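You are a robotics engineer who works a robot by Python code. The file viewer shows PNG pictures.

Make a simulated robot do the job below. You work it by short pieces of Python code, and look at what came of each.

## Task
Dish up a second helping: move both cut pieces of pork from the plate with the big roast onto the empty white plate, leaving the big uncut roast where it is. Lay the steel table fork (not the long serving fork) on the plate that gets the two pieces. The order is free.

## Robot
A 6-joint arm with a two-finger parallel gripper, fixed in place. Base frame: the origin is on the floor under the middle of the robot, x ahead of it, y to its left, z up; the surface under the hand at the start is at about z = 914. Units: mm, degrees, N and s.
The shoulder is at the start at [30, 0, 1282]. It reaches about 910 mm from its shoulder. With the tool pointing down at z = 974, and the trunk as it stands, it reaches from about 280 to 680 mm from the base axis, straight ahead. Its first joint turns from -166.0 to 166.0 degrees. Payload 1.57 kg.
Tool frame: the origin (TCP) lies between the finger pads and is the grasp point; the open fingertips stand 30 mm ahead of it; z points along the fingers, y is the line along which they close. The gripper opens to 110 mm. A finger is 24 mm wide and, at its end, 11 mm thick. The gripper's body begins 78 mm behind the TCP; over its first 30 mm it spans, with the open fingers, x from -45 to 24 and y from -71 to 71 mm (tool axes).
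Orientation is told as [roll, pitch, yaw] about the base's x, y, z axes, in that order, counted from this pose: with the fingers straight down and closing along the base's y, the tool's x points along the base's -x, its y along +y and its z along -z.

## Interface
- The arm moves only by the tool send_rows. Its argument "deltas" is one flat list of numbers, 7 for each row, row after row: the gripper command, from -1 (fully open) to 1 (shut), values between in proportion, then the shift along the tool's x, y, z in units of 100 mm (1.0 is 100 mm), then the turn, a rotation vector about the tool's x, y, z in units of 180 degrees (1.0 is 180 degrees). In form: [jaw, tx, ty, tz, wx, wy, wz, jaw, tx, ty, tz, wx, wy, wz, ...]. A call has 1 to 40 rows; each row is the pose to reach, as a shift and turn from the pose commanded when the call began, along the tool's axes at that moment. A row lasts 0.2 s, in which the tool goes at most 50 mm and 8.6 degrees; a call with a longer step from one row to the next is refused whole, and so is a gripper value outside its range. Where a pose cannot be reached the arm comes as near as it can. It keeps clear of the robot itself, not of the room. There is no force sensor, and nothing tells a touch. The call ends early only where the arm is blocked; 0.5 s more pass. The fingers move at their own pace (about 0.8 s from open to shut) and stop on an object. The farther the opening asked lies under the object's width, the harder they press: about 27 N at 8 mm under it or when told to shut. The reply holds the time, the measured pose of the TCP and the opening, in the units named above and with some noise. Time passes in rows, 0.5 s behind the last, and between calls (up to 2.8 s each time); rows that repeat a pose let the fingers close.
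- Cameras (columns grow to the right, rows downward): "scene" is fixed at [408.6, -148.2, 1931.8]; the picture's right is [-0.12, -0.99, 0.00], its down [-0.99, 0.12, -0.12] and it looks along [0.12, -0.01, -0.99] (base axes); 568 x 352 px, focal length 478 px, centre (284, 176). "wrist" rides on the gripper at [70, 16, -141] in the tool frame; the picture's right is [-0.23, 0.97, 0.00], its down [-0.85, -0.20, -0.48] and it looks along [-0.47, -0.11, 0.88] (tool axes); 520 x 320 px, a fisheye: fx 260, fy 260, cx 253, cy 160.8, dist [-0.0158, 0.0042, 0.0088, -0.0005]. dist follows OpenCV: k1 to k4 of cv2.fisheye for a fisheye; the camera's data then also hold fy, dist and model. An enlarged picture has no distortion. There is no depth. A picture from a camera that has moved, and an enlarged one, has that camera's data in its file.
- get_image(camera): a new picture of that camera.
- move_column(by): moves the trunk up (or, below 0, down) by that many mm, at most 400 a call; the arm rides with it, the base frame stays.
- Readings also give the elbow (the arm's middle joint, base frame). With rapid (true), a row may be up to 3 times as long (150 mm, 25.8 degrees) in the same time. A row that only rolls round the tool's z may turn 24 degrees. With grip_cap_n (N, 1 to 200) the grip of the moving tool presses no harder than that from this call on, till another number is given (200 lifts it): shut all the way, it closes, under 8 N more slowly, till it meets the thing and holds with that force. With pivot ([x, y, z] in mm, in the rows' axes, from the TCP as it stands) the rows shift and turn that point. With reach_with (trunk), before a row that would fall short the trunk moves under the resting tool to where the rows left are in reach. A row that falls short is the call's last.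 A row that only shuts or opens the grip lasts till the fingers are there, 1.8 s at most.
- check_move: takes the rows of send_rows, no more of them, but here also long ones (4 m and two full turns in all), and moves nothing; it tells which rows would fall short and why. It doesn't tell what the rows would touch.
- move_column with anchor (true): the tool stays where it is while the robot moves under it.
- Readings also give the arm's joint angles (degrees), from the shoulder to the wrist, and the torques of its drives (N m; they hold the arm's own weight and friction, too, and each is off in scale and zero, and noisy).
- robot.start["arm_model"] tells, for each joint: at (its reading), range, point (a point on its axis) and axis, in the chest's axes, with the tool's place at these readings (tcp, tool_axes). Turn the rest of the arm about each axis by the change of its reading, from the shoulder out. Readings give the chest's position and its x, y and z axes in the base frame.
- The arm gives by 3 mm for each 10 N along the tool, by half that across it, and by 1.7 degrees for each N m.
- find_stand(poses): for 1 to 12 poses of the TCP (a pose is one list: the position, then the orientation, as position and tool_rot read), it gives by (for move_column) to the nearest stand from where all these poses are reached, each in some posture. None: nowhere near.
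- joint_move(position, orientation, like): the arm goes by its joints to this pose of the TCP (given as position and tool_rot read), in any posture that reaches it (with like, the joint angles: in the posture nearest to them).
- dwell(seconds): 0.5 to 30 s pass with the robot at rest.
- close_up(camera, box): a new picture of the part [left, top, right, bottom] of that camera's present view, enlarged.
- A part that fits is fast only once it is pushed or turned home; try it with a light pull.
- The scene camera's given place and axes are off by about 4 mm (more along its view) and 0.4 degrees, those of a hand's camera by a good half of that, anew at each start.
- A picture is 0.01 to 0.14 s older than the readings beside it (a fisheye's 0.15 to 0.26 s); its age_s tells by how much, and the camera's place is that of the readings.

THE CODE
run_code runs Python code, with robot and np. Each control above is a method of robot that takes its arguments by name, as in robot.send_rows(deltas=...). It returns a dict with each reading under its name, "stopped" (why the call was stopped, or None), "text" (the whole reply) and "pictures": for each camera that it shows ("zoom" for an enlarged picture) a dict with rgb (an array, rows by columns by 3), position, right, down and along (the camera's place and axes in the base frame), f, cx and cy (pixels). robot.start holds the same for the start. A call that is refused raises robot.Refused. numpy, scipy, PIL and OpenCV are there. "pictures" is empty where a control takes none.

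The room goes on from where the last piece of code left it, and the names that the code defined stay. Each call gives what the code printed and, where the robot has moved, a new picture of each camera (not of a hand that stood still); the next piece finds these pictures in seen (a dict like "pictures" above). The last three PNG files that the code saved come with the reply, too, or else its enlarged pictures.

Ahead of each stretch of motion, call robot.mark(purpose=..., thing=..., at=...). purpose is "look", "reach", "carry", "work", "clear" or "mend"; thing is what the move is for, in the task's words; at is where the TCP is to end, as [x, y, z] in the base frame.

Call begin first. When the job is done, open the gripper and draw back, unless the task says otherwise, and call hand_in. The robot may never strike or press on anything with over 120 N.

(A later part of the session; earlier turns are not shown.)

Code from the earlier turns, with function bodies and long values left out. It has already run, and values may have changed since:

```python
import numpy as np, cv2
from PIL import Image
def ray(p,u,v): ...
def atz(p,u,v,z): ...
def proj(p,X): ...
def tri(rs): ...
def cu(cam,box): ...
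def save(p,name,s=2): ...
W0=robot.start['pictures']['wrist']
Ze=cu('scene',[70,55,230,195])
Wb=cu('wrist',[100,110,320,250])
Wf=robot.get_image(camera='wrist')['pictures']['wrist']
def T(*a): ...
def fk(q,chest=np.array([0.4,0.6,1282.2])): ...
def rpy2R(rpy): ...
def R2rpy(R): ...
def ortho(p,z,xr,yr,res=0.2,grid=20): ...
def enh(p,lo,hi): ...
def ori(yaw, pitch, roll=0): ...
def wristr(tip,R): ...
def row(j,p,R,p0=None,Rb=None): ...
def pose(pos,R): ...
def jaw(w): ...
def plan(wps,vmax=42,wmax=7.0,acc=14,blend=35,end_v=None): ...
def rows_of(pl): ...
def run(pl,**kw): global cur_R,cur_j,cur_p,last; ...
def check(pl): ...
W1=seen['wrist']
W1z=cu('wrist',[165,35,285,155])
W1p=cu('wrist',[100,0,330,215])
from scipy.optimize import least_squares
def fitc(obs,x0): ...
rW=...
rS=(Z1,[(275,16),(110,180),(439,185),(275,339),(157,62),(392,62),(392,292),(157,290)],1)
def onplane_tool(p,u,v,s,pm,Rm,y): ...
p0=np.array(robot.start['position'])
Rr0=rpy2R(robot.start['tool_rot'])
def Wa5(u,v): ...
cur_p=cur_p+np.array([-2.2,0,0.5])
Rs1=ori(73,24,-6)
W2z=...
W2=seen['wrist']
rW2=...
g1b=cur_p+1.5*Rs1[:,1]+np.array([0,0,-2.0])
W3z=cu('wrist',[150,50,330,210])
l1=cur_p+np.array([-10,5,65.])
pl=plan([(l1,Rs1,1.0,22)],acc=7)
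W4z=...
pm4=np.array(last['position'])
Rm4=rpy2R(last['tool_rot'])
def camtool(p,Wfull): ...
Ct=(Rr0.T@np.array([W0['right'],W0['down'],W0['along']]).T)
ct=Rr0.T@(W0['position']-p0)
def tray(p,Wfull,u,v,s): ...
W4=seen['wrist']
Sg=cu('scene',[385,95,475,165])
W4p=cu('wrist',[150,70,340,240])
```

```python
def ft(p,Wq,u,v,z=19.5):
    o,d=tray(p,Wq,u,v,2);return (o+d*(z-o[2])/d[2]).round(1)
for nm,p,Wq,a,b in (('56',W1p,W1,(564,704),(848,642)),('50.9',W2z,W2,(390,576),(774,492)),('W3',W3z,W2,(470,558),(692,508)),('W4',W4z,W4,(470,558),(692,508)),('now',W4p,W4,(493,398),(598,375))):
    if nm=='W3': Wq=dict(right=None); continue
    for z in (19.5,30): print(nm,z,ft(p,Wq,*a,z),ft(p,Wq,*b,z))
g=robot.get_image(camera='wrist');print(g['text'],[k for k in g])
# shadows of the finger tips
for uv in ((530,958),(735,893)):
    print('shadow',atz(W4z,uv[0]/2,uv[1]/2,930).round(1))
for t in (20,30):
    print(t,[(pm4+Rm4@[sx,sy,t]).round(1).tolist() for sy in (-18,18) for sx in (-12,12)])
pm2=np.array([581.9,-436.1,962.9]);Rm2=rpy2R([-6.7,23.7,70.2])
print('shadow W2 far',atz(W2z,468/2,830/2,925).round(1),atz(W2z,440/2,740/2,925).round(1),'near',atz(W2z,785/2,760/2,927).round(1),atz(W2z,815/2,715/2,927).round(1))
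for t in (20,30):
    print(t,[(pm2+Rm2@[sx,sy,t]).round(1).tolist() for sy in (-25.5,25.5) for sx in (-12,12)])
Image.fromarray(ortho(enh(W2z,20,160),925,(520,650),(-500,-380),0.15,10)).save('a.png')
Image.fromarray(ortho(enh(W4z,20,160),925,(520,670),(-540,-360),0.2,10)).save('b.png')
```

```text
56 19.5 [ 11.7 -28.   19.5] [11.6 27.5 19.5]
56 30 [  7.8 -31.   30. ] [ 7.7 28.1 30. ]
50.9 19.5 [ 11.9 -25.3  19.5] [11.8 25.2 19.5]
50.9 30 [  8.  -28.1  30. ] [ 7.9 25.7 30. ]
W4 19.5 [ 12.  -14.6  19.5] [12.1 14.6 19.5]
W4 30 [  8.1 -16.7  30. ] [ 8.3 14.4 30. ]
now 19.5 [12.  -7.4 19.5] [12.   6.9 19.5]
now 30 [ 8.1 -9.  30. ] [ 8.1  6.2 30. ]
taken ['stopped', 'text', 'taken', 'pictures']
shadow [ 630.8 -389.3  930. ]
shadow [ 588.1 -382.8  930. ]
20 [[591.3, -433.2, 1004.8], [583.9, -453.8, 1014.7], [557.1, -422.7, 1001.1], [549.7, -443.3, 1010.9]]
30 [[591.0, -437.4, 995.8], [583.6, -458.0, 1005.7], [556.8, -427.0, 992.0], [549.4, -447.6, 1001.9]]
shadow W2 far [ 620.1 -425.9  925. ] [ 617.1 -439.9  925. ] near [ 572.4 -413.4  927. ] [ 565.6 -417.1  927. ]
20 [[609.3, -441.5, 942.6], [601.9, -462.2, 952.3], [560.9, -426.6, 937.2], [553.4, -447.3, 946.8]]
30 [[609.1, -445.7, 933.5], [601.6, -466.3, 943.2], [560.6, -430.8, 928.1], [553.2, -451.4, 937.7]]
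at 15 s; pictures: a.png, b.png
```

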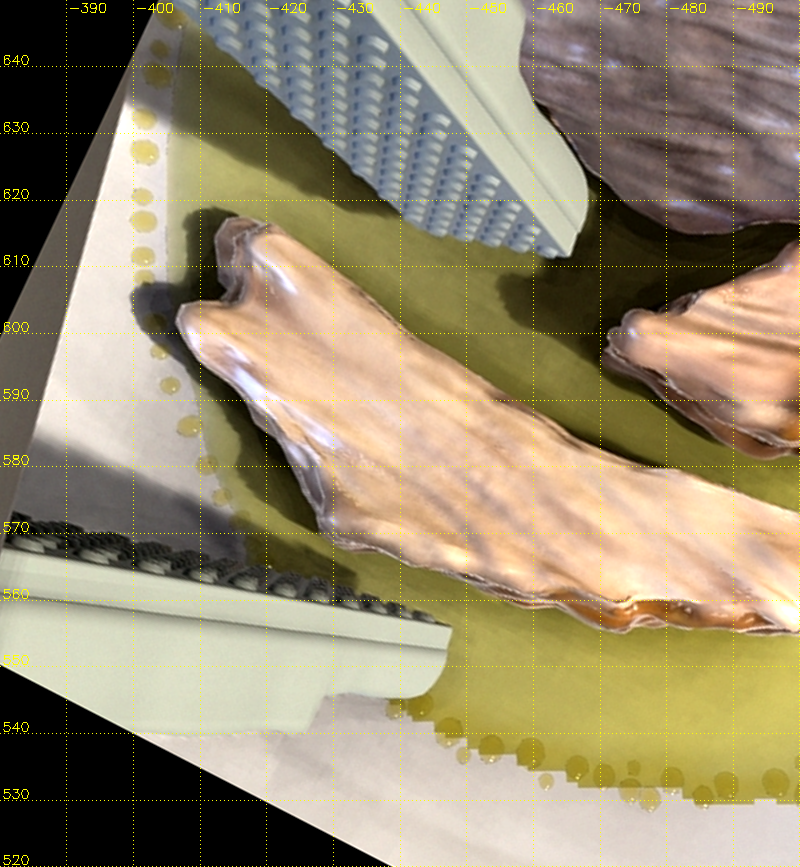

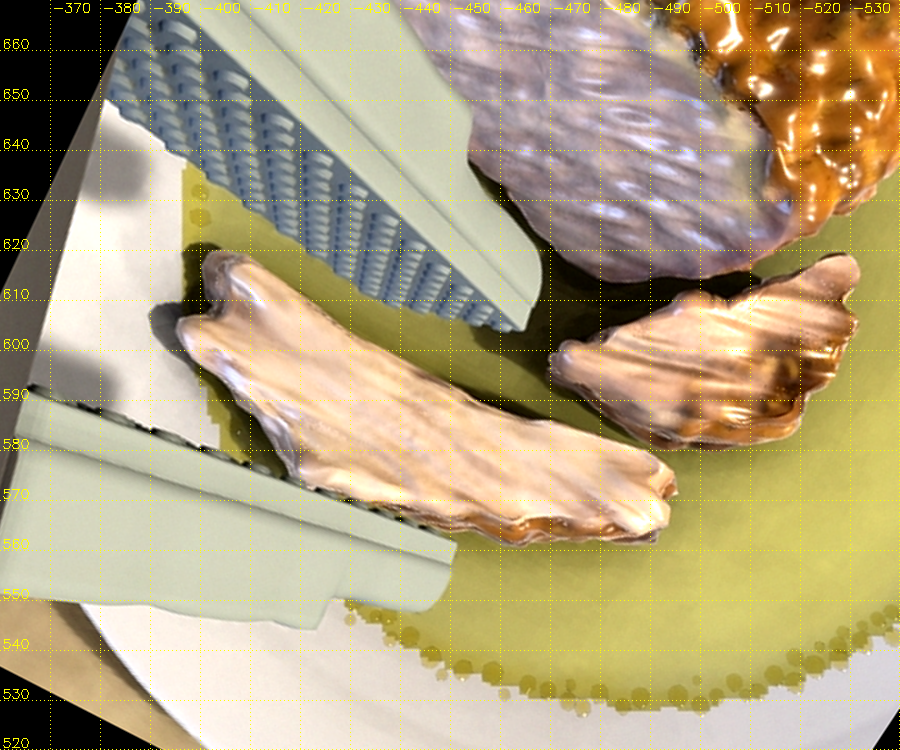

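```python
TIP=20.
def draw_fingers(im,z,xr,yr,res,tipc,R,op,col=(255,0,0),zs=(0,12)):
    for sg in (-1,1):
        for t in zs:
            pts=[tipc+R@[sx,sg*(op/2+th),-t] for sx,th in ((-12,0),(12,0),(12,11),(-12,11))]
            px=np.array([[(yr[1]-p[1])/res,(xr[1]-p[0])/res] for p in pts]).astype(np.int32)
            cv2.polylines(im,[px],True,col if t==0 else (0,255,255),1)
            if t==0: print(sg,[round(p[2],1) for p in pts],[round(np.hypot(p[0]-621,p[1]+488.5)) for p in pts])
    return im
xr,yr,res=(520,660),(-540,-370),0.17
im=ortho(W4z,942,xr,yr,res,10)
Rs1=ori(72,22,-6.5)
tipc=np.array([579.0,-448.0,930.5])
draw_fingers(im,942,xr,yr,res,tipc,Rs1,44)
Image.fromarray(im).save('a.png')
g1=tipc-TIP*Rs1[:,2]
w=g1-243*Rs1[:,2];print(g1,np.hypot(w[0]-30.4,w[1]-.6),np.linalg.norm(w-[30.4,.6,1282.2]))
print(robot.check_move(deltas=row(0,g1,Rs1))['text'])
```

```text
-1 [np.float64(928.5), np.float64(937.5), np.float64(938.7), np.float64(929.8)] [47, 34, 25, 41]
1 [np.float64(923.5), np.float64(932.5), np.float64(931.2), np.float64(922.3)] [82, 76, 87, 92]
[ 579.31873458 -440.2258695   948.92447566] 652.3423884101588 661.4551550870044
every row is in reach
at 15 s; pictures: scene, wrist, a.png
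```

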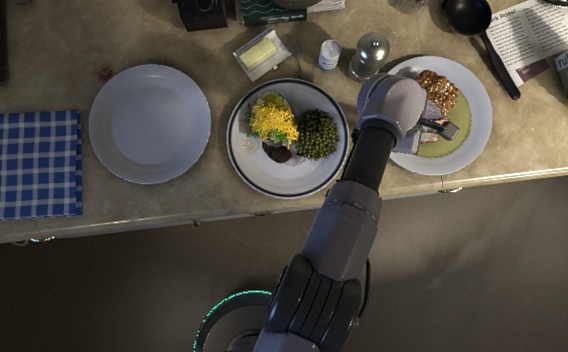

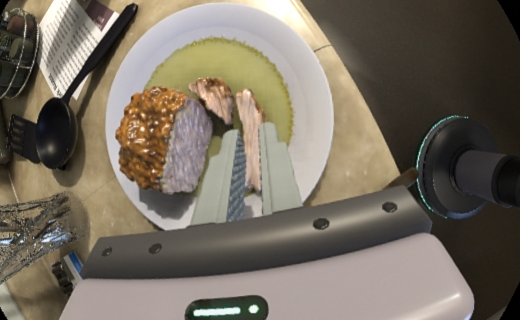

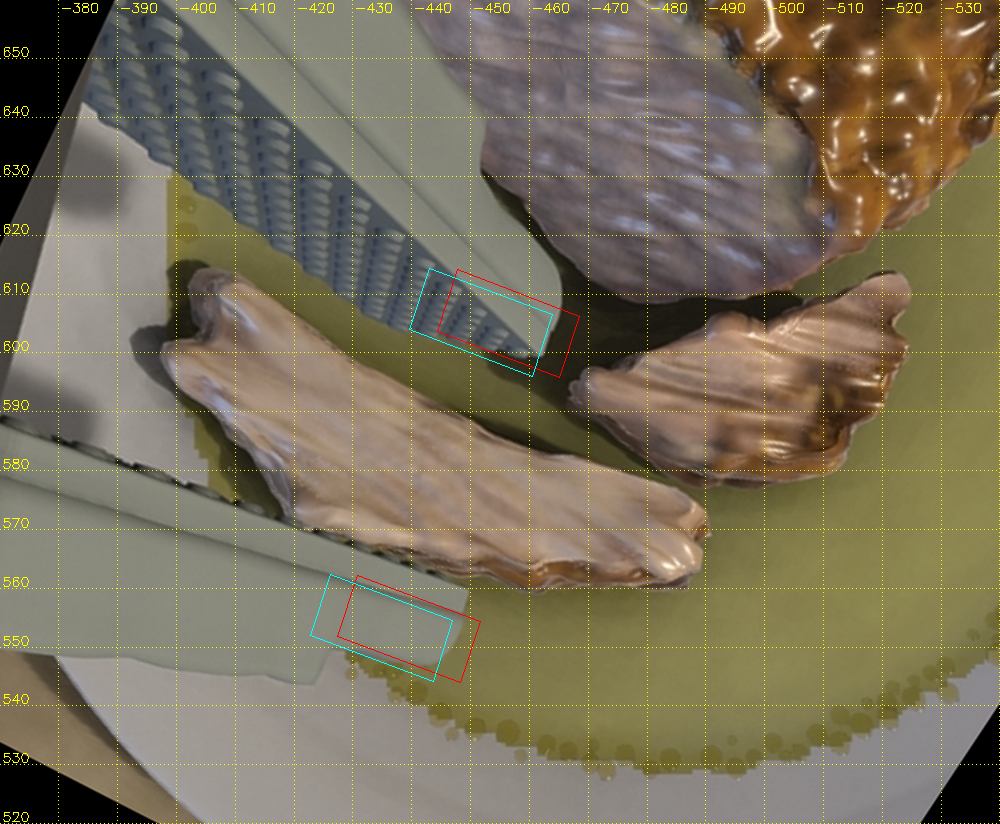

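```python
cur_p=cur_p+np.array([-0.3,-0.7,1.3])
Rs1=ori(72,22,-7.5)
tipc=np.array([579.5,-445.0,931.0])
g1=tipc-TIP*Rs1[:,2]
w=g1-243*Rs1[:,2];print(g1,np.linalg.norm(w-[30.4,.6,1282.2]))
cur_j=jaw(45)
pl=plan([(g1-30*Rs1[:,2],Rs1,jaw(45),20),(g1,Rs1,jaw(45),9)],blend=12,acc=7)
if check(pl):
    robot.mark(purpose='mend',thing='long cut piece of pork',at=[float(x) for x in g1])
    run(pl)
    W5z=cu('wrist',[150,50,330,210]);save(W5z,'a.png')
```

```text
[ 579.51322506 -437.12660344  949.38503336] 656.2671673113733
9 rows: every row is in reach
t: 16.8
position: [580.7, -432.7, 959.1]
tool_rot: [-7.4, 21.5, 68.8]
opening: 44.7
joint angles: [31.6, 85.8, 0.0, 27.0, -42.0, 67.9, -109.4]
joint torques: [2.36, -13.49, 1.2, -1.7, -0.11, -0.36, 0.25]
elbow: [326.0, -181.6, 1271.4]
joints allow a turn about the tool's z of: [280.0, -60.0]
trunk travel left (down, up): [-275.0, 315.0]
chest position: [-1.8, 2.1, 1282.3]
chest axes: [[1.0, 0.0, 0.0011], [0.0, 1.0, -0.0014], [-0.0011, 0.0014, 1.0]]
err [1.2 4.4 9.7] [ 0.5  0.5 -0.4]
at 17 s; pictures: scene, wrist, a.png
```

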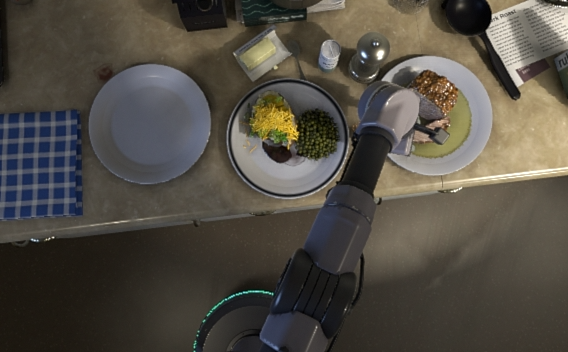

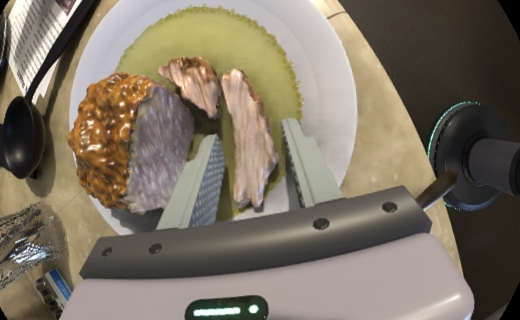

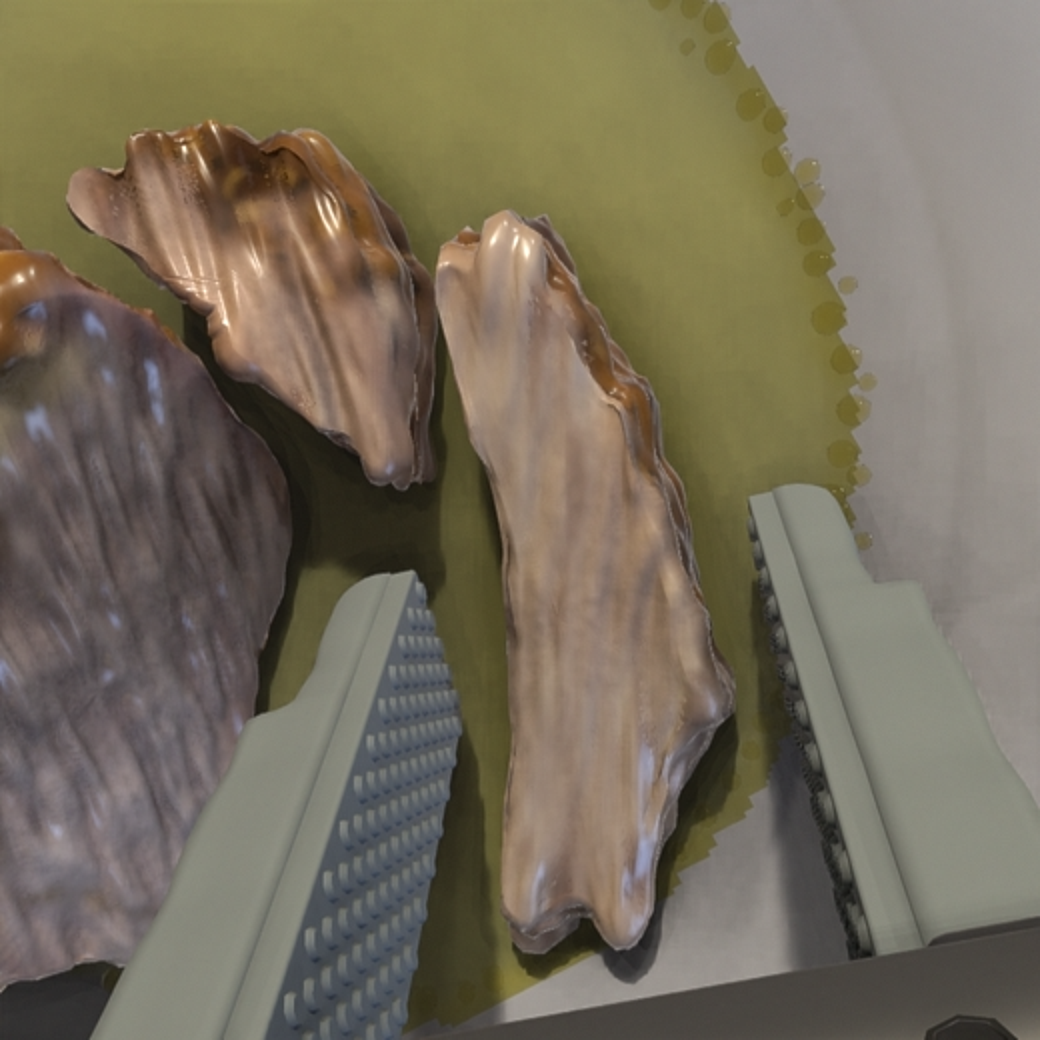

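```python
pm=np.array(last['position']);Rm=rpy2R(last['tool_rot'])
E=np.array([Rm.T@(atz(W5z,u/2,v/2,942)-pm) for u,v in ((503,540),(510,640),(511,720),(692,540),(712,640),(735,700))]);print(E.round(1))
yc=float(np.clip((E[1,1]+E[4,1])/2,-3,3));print(yc)
side=np.array([Rs1[0,0],Rs1[1,0],0]);side/=np.linalg.norm(side)
free=np.array([580.9,-433.0,959.6])
gA=free+2*side; gB=free+3*side+yc*Rs1[:,1]*np.array([1,1,0])+[0,0,-2.2]
robot.mark(purpose='mend',thing='long cut piece of pork',at=[float(x) for x in gB])
pl=[(jaw(45),gA,Rs1),(1.0,gA,Rs1),(1.0,(gA+gB)/2,Rs1),(1.0,gB,Rs1),(1.0,gB,Rs1)]
run(pl,grip_cap_n=200)
W6z=cu('wrist',[150,50,330,210]);save(W6z,'a.png')
```

```text
[[ 10.9 -11.   24.3]
 [ -1.3 -13.   19.7]
 [-11.2 -15.3  16.1]
 [  7.1  13.4  19.6]
 [ -5.1  13.3  14.8]
 [-12.7  14.6  11.6]]
0.12217138994248078
t: 18.5
position: [579.4, -436.4, 959.9]
tool_rot: [-8.2, 21.7, 68.9]
opening: 19.0
joint angles: [31.7, 83.2, 0.0, 32.4, -41.6, 63.5, -106.7]
joint torques: [-0.88, -23.41, 1.19, -6.01, -0.26, -0.19, -0.01]
elbow: [323.5, -180.1, 1286.0]
joints allow a turn about the tool's z of: [280.0, -60.0]
trunk travel left (down, up): [-275.0, 315.0]
chest position: [0.7, 0.5, 1281.8]
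chest axes: [[1.0, 0.0, 0.0003], [0.0, 1.0, -0.0003], [-0.0003, 0.0003, 1.0]]
err [-0.3 -0.6  2.5] [ 0.1 -0.1 -0. ]
at 19 s; pictures: scene, wrist, a.png
```

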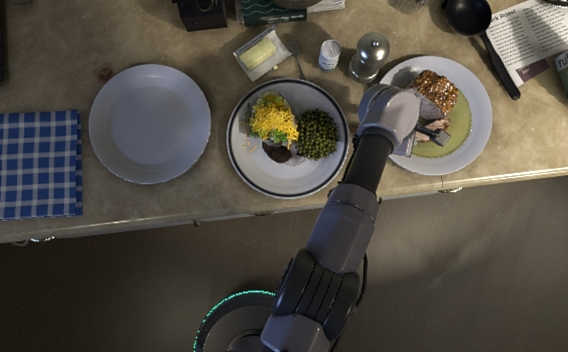

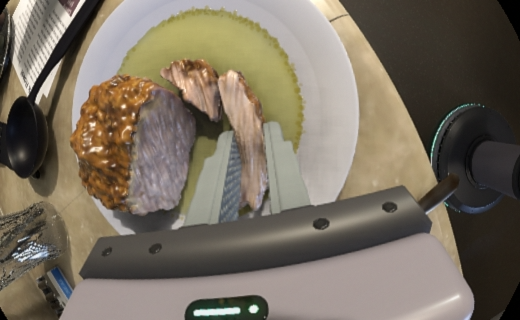

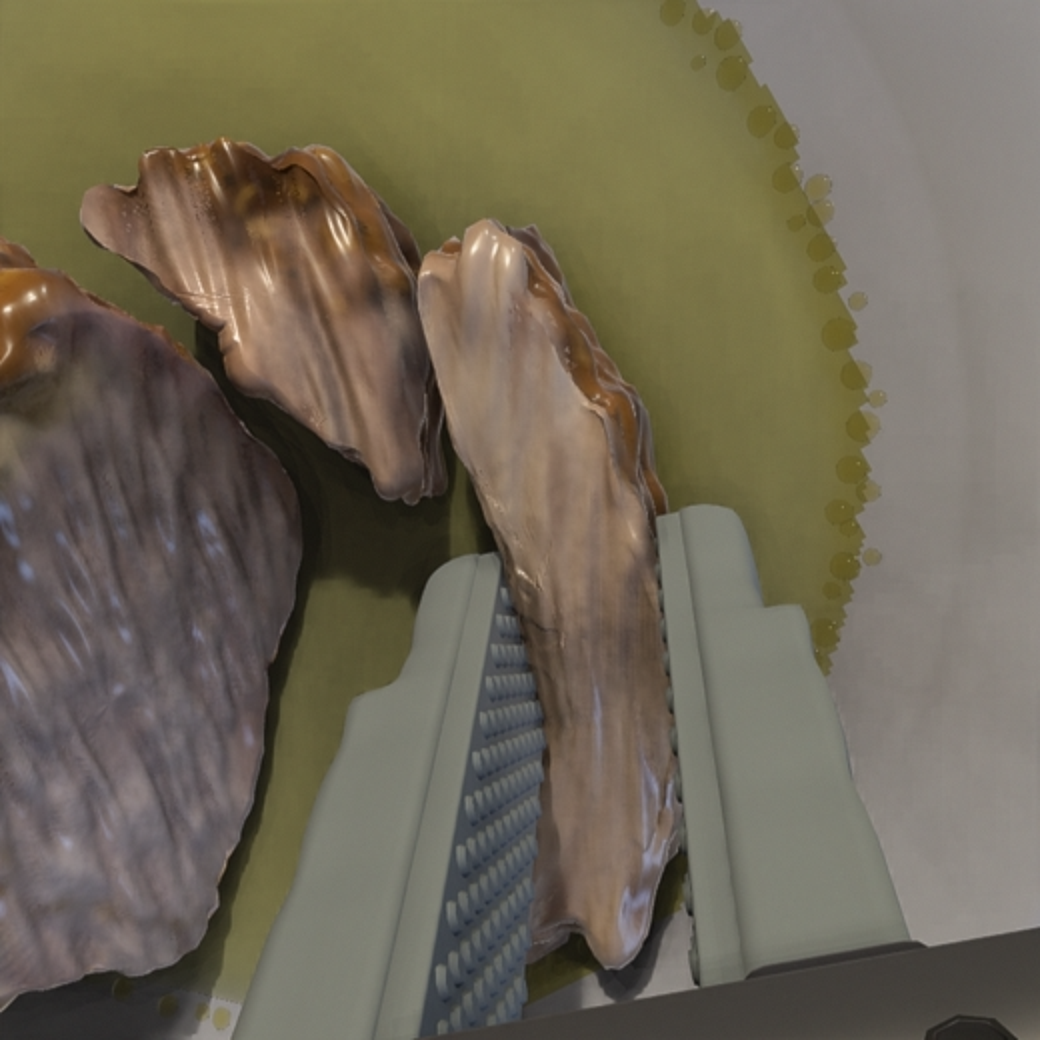

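```python
l1=cur_p+np.array([-12,3,62.])
pl=plan([(cur_p+[-3,0,15],Rs1,1.0,8),(l1,Rs1,1.0,16)],acc=5,blend=8)
if check(pl):
    robot.mark(purpose='carry',thing='long cut piece of pork',at=[655.,95.,960.])
    run(pl)
    W7z=cu('wrist',[150,50,330,210]);save(W7z,'a.png')
```

```text
8 rows: every row is in reach
t: 22.5
position: [566.9, -431.1, 1019.4]
tool_rot: [-8.1, 21.7, 68.9]
opening: 18.6
joint angles: [32.1, 71.5, 0.0, 46.0, -41.4, 61.4, -105.5]
joint torques: [-0.71, -25.07, 1.13, -7.6, -0.54, -0.19, 0.13]
elbow: [315.6, -179.1, 1355.0]
joints allow a turn about the tool's z of: [270.0, -60.0]
trunk travel left (down, up): [-275.0, 315.0]
chest position: [1.1, 0.2, 1281.8]
chest axes: [[1.0, 0.0, 0.0], [0.0, 1.0, 0.0], [0.0, 0.0, 1.0]]
err [-0.8  1.7  0. ] [ 0.1 -0.1 -0.1]
at 23 s; pictures: scene, wrist, a.png
```

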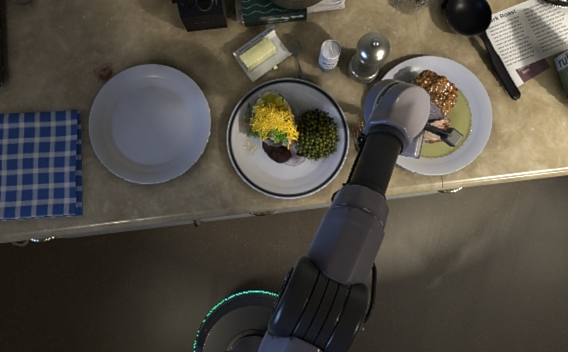

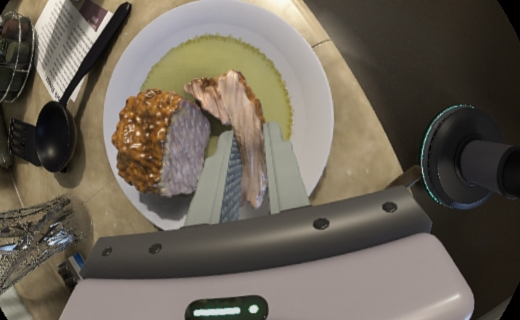

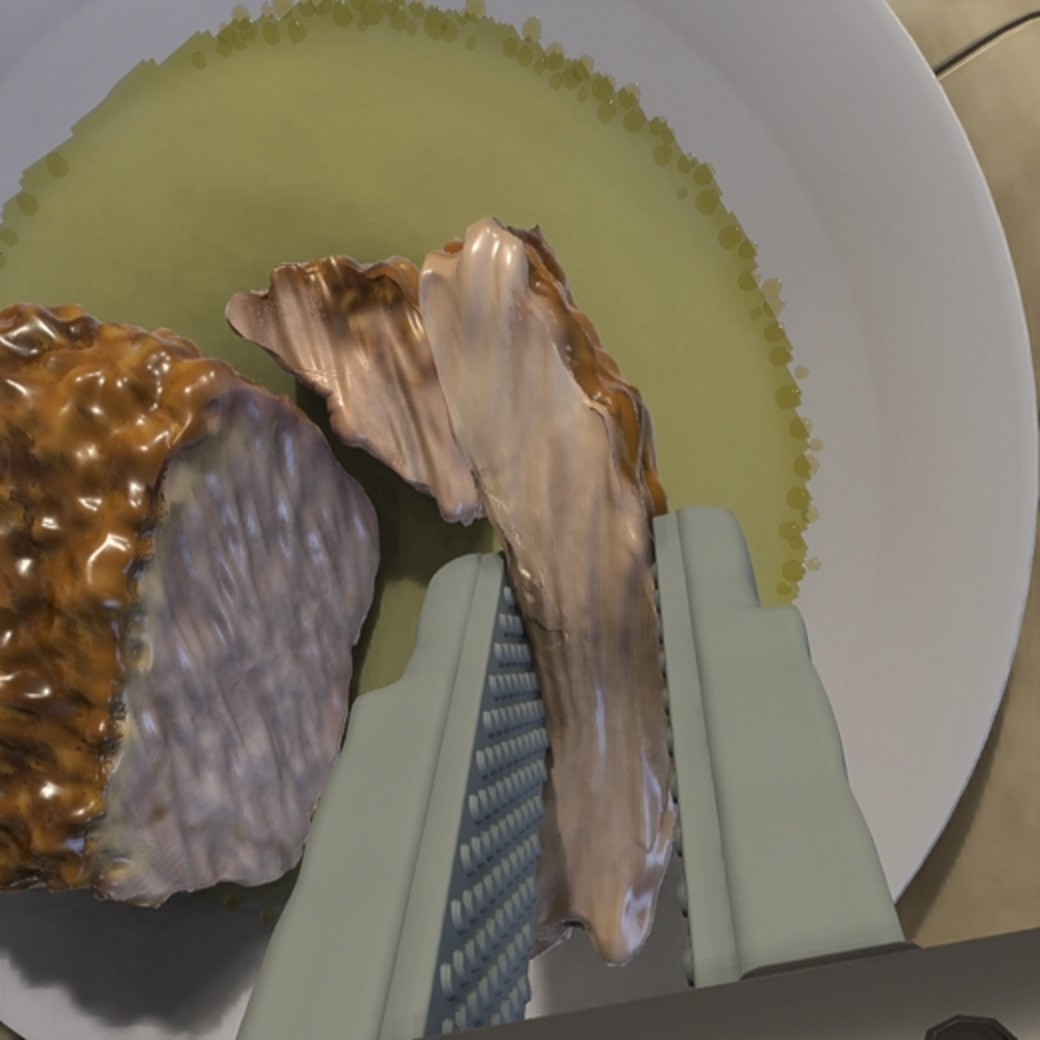

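```python
Rp1=ori(76,22,-7.5)
p1=np.array([650.,88.,959.5])
pl=plan([(np.array([575,-360,1050.]),Rs1,1.0),(np.array([635,30,1045.]),Rp1,1.0),(p1+[0,0,38],Rp1,1.0,22)],vmax=36,acc=7,blend=40)
if check(pl):
    robot.mark(purpose='carry',thing='long cut piece of pork',at=[float(x) for x in p1])
    run(pl)
    W8=seen_w=cu('wrist',[90,0,390,240]);save(W8,'a.png')
```

```text
22 rows: every row is in reach
t: 30.4
position: [652.1, 87.3, 995.4]
tool_rot: [-8.2, 21.9, 72.6]
opening: 18.1
joint angles: [-16.7, 76.0, 0.0, 40.7, -48.3, 83.5, -71.9]
joint torques: [-0.9, -25.04, 1.46, -7.13, -0.47, 0.07, 0.09]
elbow: [357.2, 98.1, 1326.7]
joints allow a turn about the tool's z of: [240.0, -100.0]
trunk travel left (down, up): [-275.0, 315.0]
chest position: [1.1, 0.1, 1281.8]
chest axes: [[1.0, 0.0, 0.0], [0.0, 1.0, 0.0001], [0.0, -0.0001, 1.0]]
err [ 2.1 -0.7 -2.1] [-0.1 -0.1 -0.3]
at 31 s; pictures: scene, wrist, a.png
```

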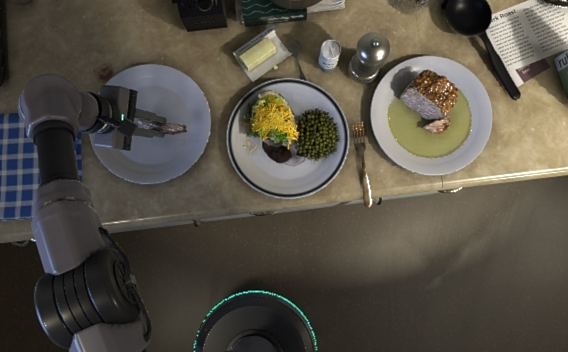

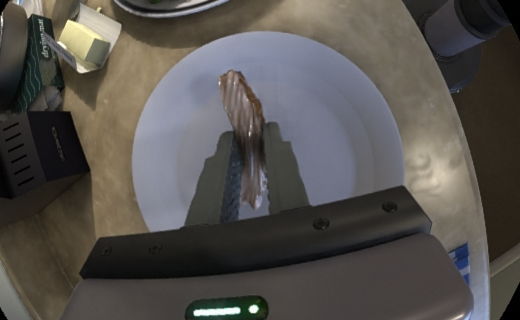

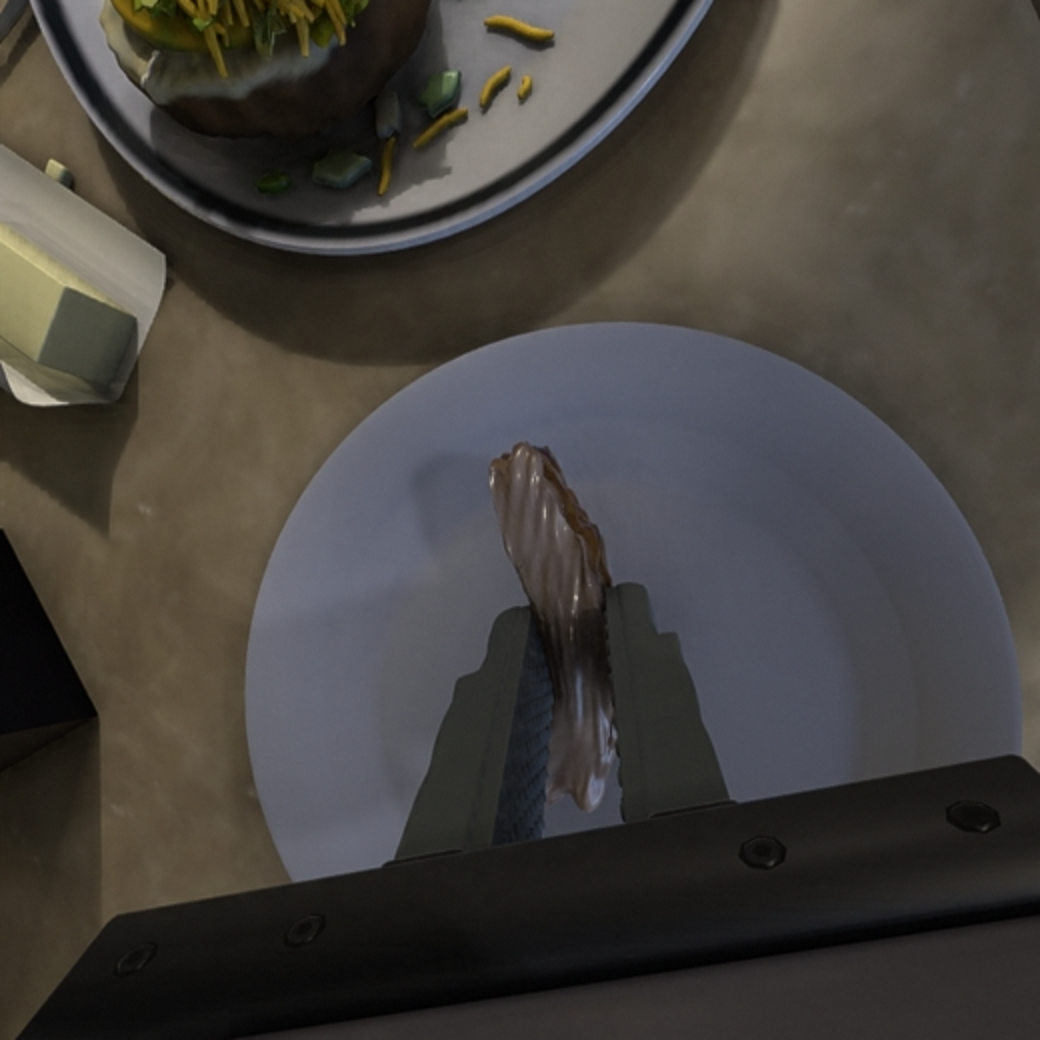

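```python
pm8=np.array(last['position']);Rm8=rpy2R(last['tool_rot'])
rE=(W8,[(620,322),(480,345),(350,432),(270,555),(245,690),(262,805),(760,348),(880,422),(975,540),(1018,680)],2)
rES=(Ze,[(575,45),(260,355),(875,330),(555,649),(355,132),(790,133),(785,552),(345,565)],2)
print('empty W+S',fitc([rE,rES],np.array([679,107,938,130.])))
def fitfix(obs,r,x0):
    def f(x): return np.array([np.hypot(*(atz(p,(u+.5)/s-.5,(v+.5)/s-.5,x[2])[:2]-x[:2]))-r for p,pts,s in obs for u,v in pts])
    o=least_squares(f,x0);return o.x.round(1),np.sqrt((o.fun**2).mean()).round(2)
print(fitfix([rE],129,[679,107,938.]),fitfix([rW2],129,[620,-488,938.]),fitfix([rW],129,[620,-488,938.]))
print('scene radii at 940',fitc([rES],np.array([679,107,940,130.])),fitc([rS],np.array([620,-488,940,130.])))
Sa=cu('scene',[120,100,200,150]);save(Sa,'a.png')
Sb=cu('scene',[405,100,470,145])
Image.fromarray(ortho(Sb,945,(550,650),(-560,-430),0.13,10)).save('b.png')
Image.fromarray(ortho(W1z,945,(550,650),(-560,-430),0.13,10)).save('c.png')
```

```text
empty W+S (array([677.2, 109.1, 933.7, 131.3]), np.float64(1.95))
(array([674.1, 110.9, 940.1]), np.float64(0.21)) (array([ 620.9, -488. ,  939.6]), np.float64(0.62)) (array([ 622.5, -490.1,  937.8]), np.float64(0.59))
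scene radii at 940 (array([ 408.6, -148.2, 1931.8,    0. ]), np.float64(0.0)) (array([ 408.6, -148.2, 1931.8,    0. ]), np.float64(0.0))
at 34 s; pictures: a.png, b.png, c.png
```

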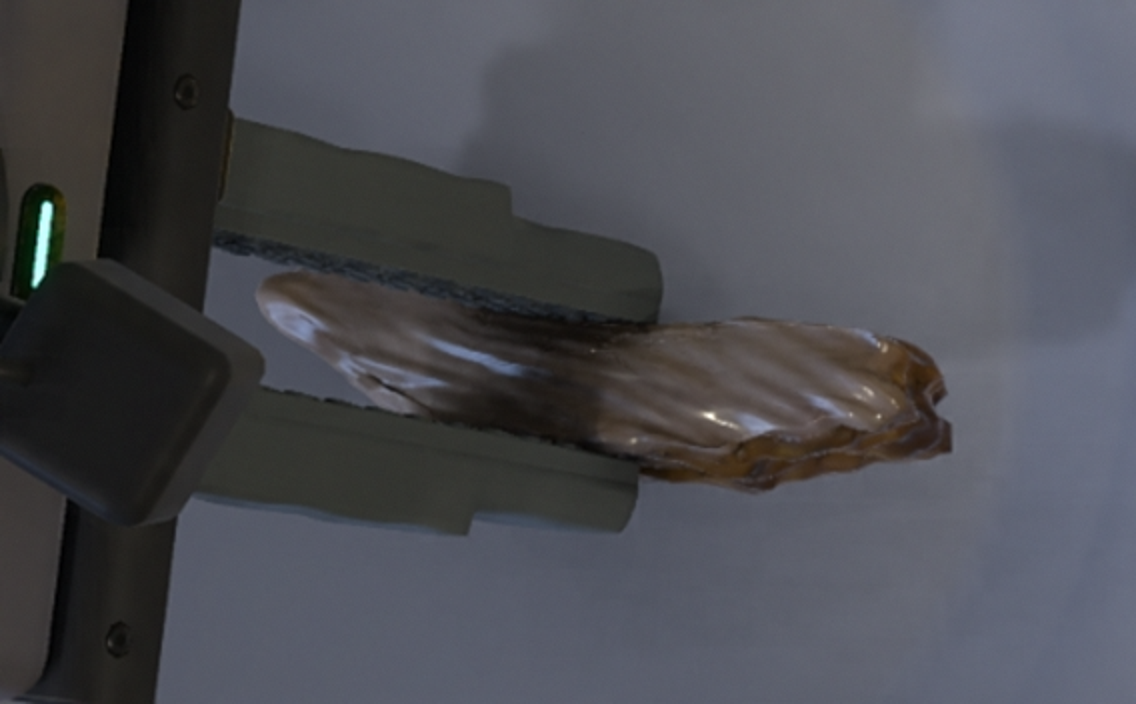

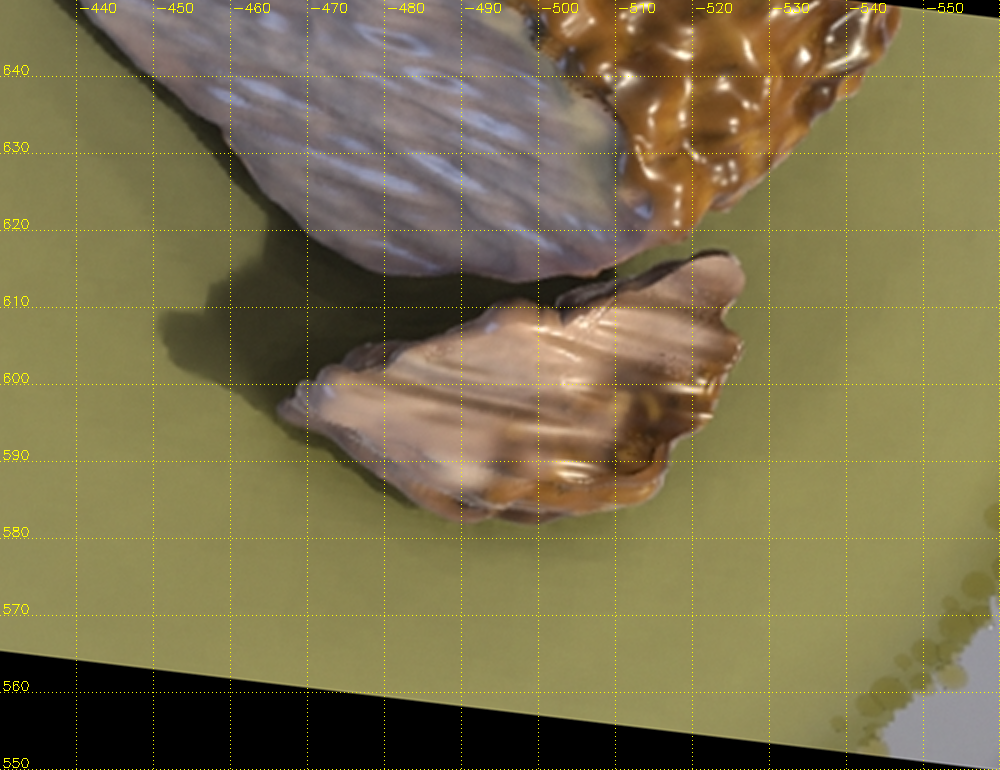

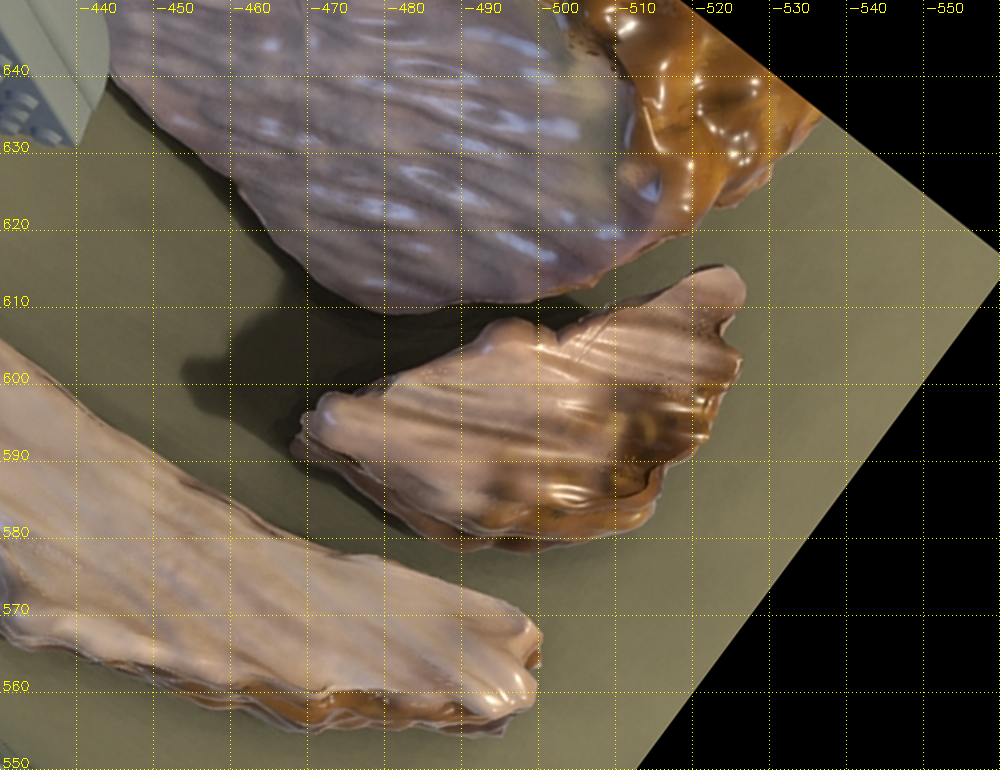

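```python
for uv,sy in (((660,320),-10.5),((638,460),10.5)):
    o,d=ray(Sa,uv[0]/2,uv[1]/2)
    X,e=tri([(o,d),(pm8+Rm8@[12,sy,0],Rm8[:,2])]);print('tip in tool',(Rm8.T@(X-pm8)).round(1),e)
cur_p=pm8+np.array([-0.3,0,0.3])
p1=np.array([650.5,88.,960.0])
pl=plan([(p1,Rp1,1.0,11)],acc=5)
pl+= [(jaw(42),p1+[0,0,0.5],Rp1)]*2
robot.mark(purpose='carry',thing='long cut piece of pork',at=[float(x) for x in p1])
run(pl)
W9=cu('wrist',[150,50,330,210]);save(W9,'a.png')
```

```text
tip in tool [ 12.3 -13.   25.2] [np.float64(2.536088133886772), np.float64(2.53608813388673)]
tip in tool [12.2  7.7 24.5] [np.float64(2.75954833354164), np.float64(2.7595483335417907)]
t: 36.1
position: [649.5, 88.0, 960.0]
tool_rot: [-8.2, 21.8, 72.7]
opening: 42.5
joint angles: [-16.7, 80.6, 0.0, 37.7, -47.9, 81.9, -70.7]
joint torques: [-0.16, -24.87, 1.64, -7.01, -0.48, 0.05, 0.1]
elbow: [359.1, 98.7, 1301.4]
joints allow a turn about the tool's z of: [240.0, -100.0]
trunk travel left (down, up): [-275.0, 315.0]
chest position: [1.1, 0.2, 1281.8]
chest axes: [[1.0, 0.0, 0.0], [0.0, 1.0, 0.0], [0.0, 0.0, 1.0]]
err [-1.   0.  -0.5] [-0.  -0.1 -0.2]
at 36 s; pictures: scene, wrist, a.png
```

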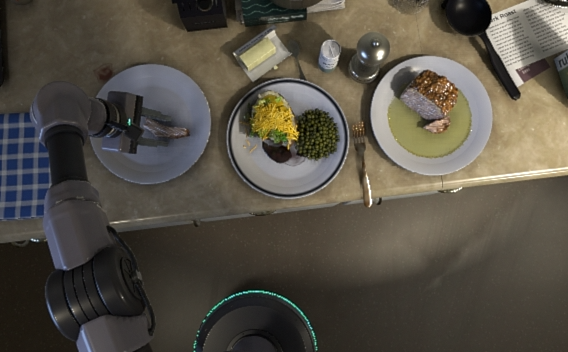

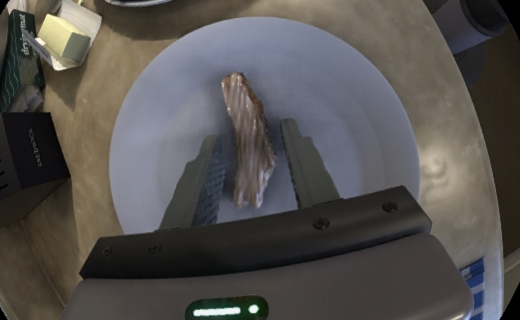

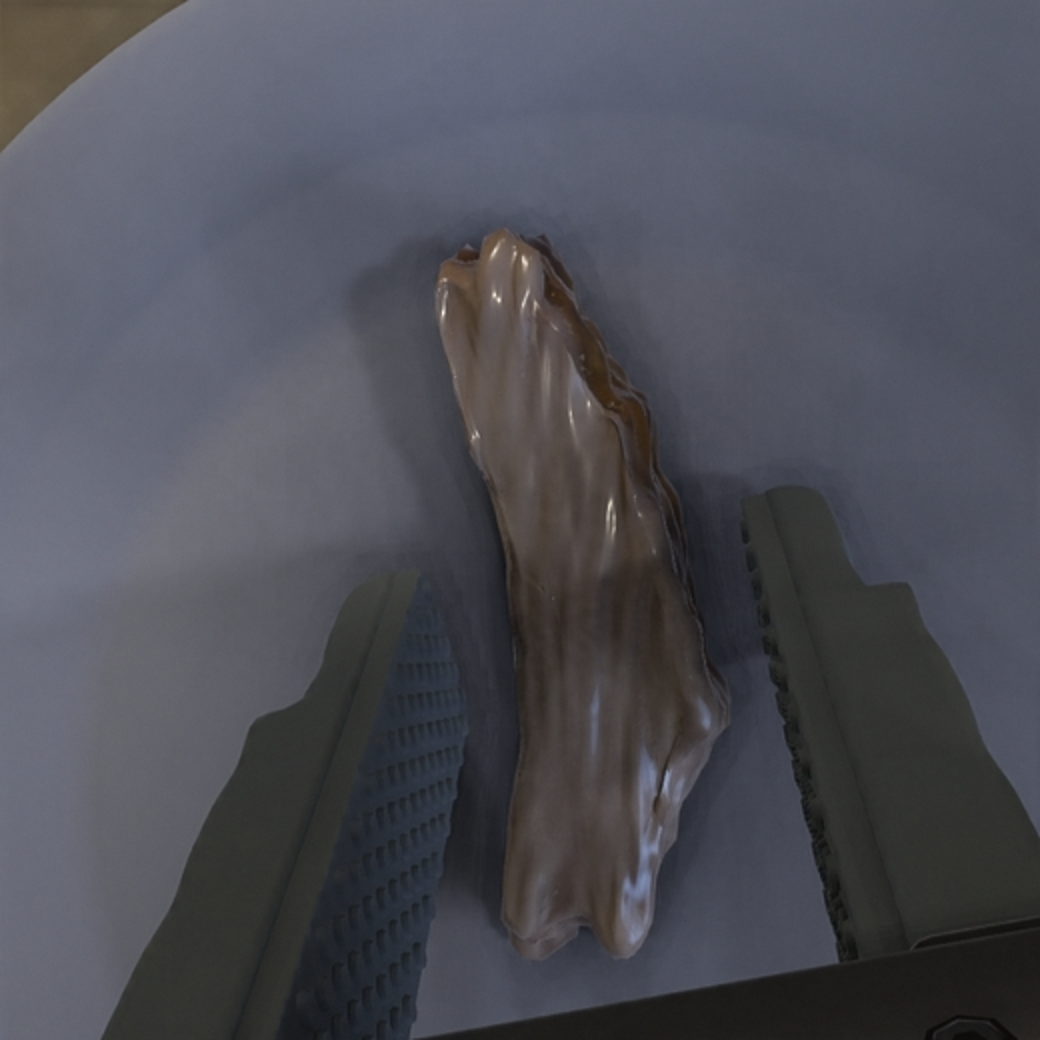

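```python
cur_p=cur_p+np.array([-0.5,0,-0.3])
Rs2=ori(-4,-33)
ax=np.array([591.,-496.,945.])
g2=ax-Rs2[:,2]*(957.0-945)/0.8387
w=g2-243*Rs2[:,2];print(g2,np.linalg.norm(w-[30.4,.6,1282.2]))
a2=g2-60*Rs2[:,2]+[0,0,8]
up=cur_p+[-6,0,62]
pl=plan([(up,Rp1,jaw(42),22),(a2+[-5,70,28],Rs2,jaw(75)),(a2,Rs2,jaw(75),25)],blend=30,acc=10)
if check(pl):
    robot.mark(purpose='reach',thing='small cut piece of pork',at=[float(x) for x in g2])
    run(pl)
    W10=seen_w=cu('wrist',[170,50,320,190]);save(W10,'a.png')
```

```text
[ 583.22636478 -495.45641447  956.99957889] 654.836325832605
22 rows: every row is in reach
t: 40.9
position: [548.9, -492.3, 1017.0]
tool_rot: [0.1, -33.0, -3.9]
opening: 75.2
joint angles: [51.3, 70.0, 0.0, 53.5, 26.8, 46.3, -86.3]
joint torques: [-0.09, -25.28, 1.53, -6.9, 0.38, -0.03, 0.15]
elbow: [241.2, -260.8, 1364.6]
joints allow a turn about the tool's z of: [260.0, -80.0]
trunk travel left (down, up): [-275.0, 315.0]
chest position: [1.1, 0.2, 1281.8]
chest axes: [[1.0, 0.0, 0.0], [0.0, 1.0, 0.0], [0.0, 0.0, 1.0]]
err [-1.7  0.9  1.7] [ 0.1 -0.   0.2]
at 41 s; pictures: scene, wrist, a.png
```

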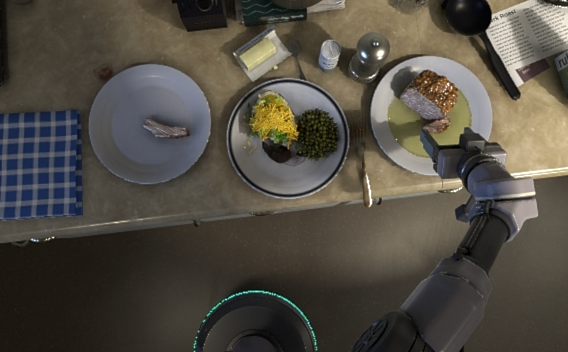

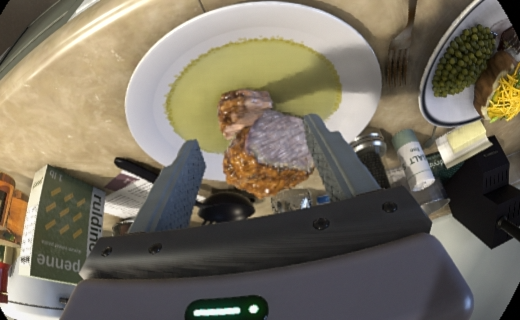

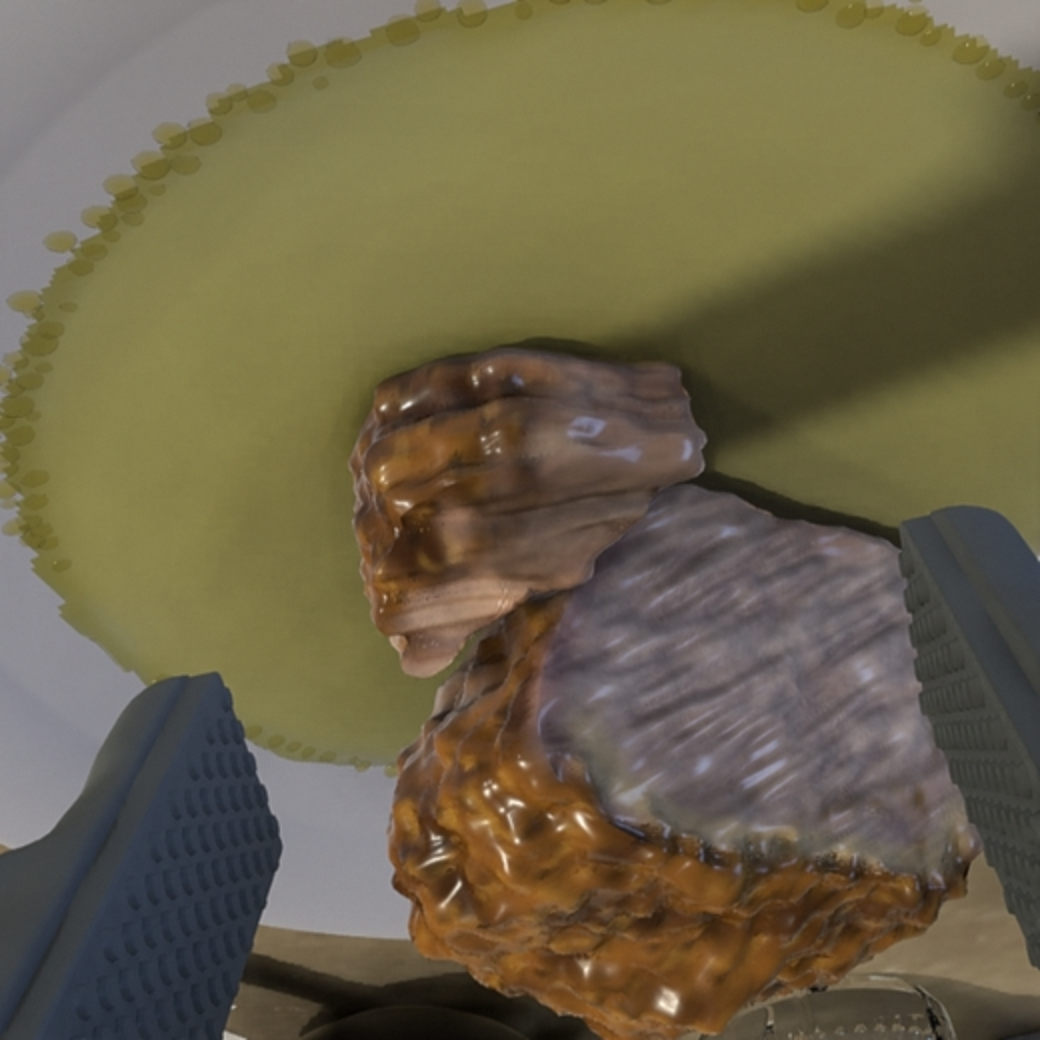

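```python
for nm,a,b in (('far tip',(420,672),(168,245)),('corner r',(398,642),(228,184)),('r2',(372,590),(305,166)),('left top',(698,468),(505,535)),('left bottom',(680,368),(552,540)),('near right top',(378,470),(400,170)),('near bottom',(530,348),(550,370)),('far bump',(590,575),(335,425))):
    print(nm,T((W10,*a,2),(W1z,*b,2)))
pm10=np.array(last['position']);Rm10=rpy2R(last['tool_rot'])
W10p=cu('wrist',[110,0,400,200]);W10f=cu('wrist',[370,0,450,100])
save(W10p,'a.png');save(W10f,'b.png')
xr,yr,res=(550,650),(-560,-430),0.13
im=ortho(W1z,945,xr,yr,res,10)
draw_fingers(im,945,xr,yr,res,g2+25*Rs2[:,2],Rs2,72,zs=(0,15))
Image.fromarray(im).save('c.png')
```

```text
far tip (array([ 610.9, -523.7,  955.4]), array([3., 3.]))
corner r (array([ 599.7, -523.4,  957.3]), array([2.8, 2.8]))
r2 (array([ 592. , -523. ,  952.4]), array([4.2, 4.2]))
left top (array([ 598.1, -475.3,  942.1]), array([3., 3.]))
left bottom (array([ 598.5, -475.4,  922.4]), array([2.4, 2.4]))
near right top (array([ 585.9, -520.1,  937.2]), array([2.5, 2.5]))
near bottom (array([ 586.8, -494.8,  921.3]), array([3.2, 3.2]))
far bump (array([ 606.8, -495.7,  949.4]), array([2.1, 2.1]))
-1 [np.float64(942.6), np.float64(929.5), np.float64(929.5), np.float64(942.6)] [48, 57, 66, 58]
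1 [np.float64(942.6), np.float64(929.5), np.float64(929.5), np.float64(942.6)] [30, 43, 50, 40]
at 41 s; pictures: a.png, b.png, c.png
```

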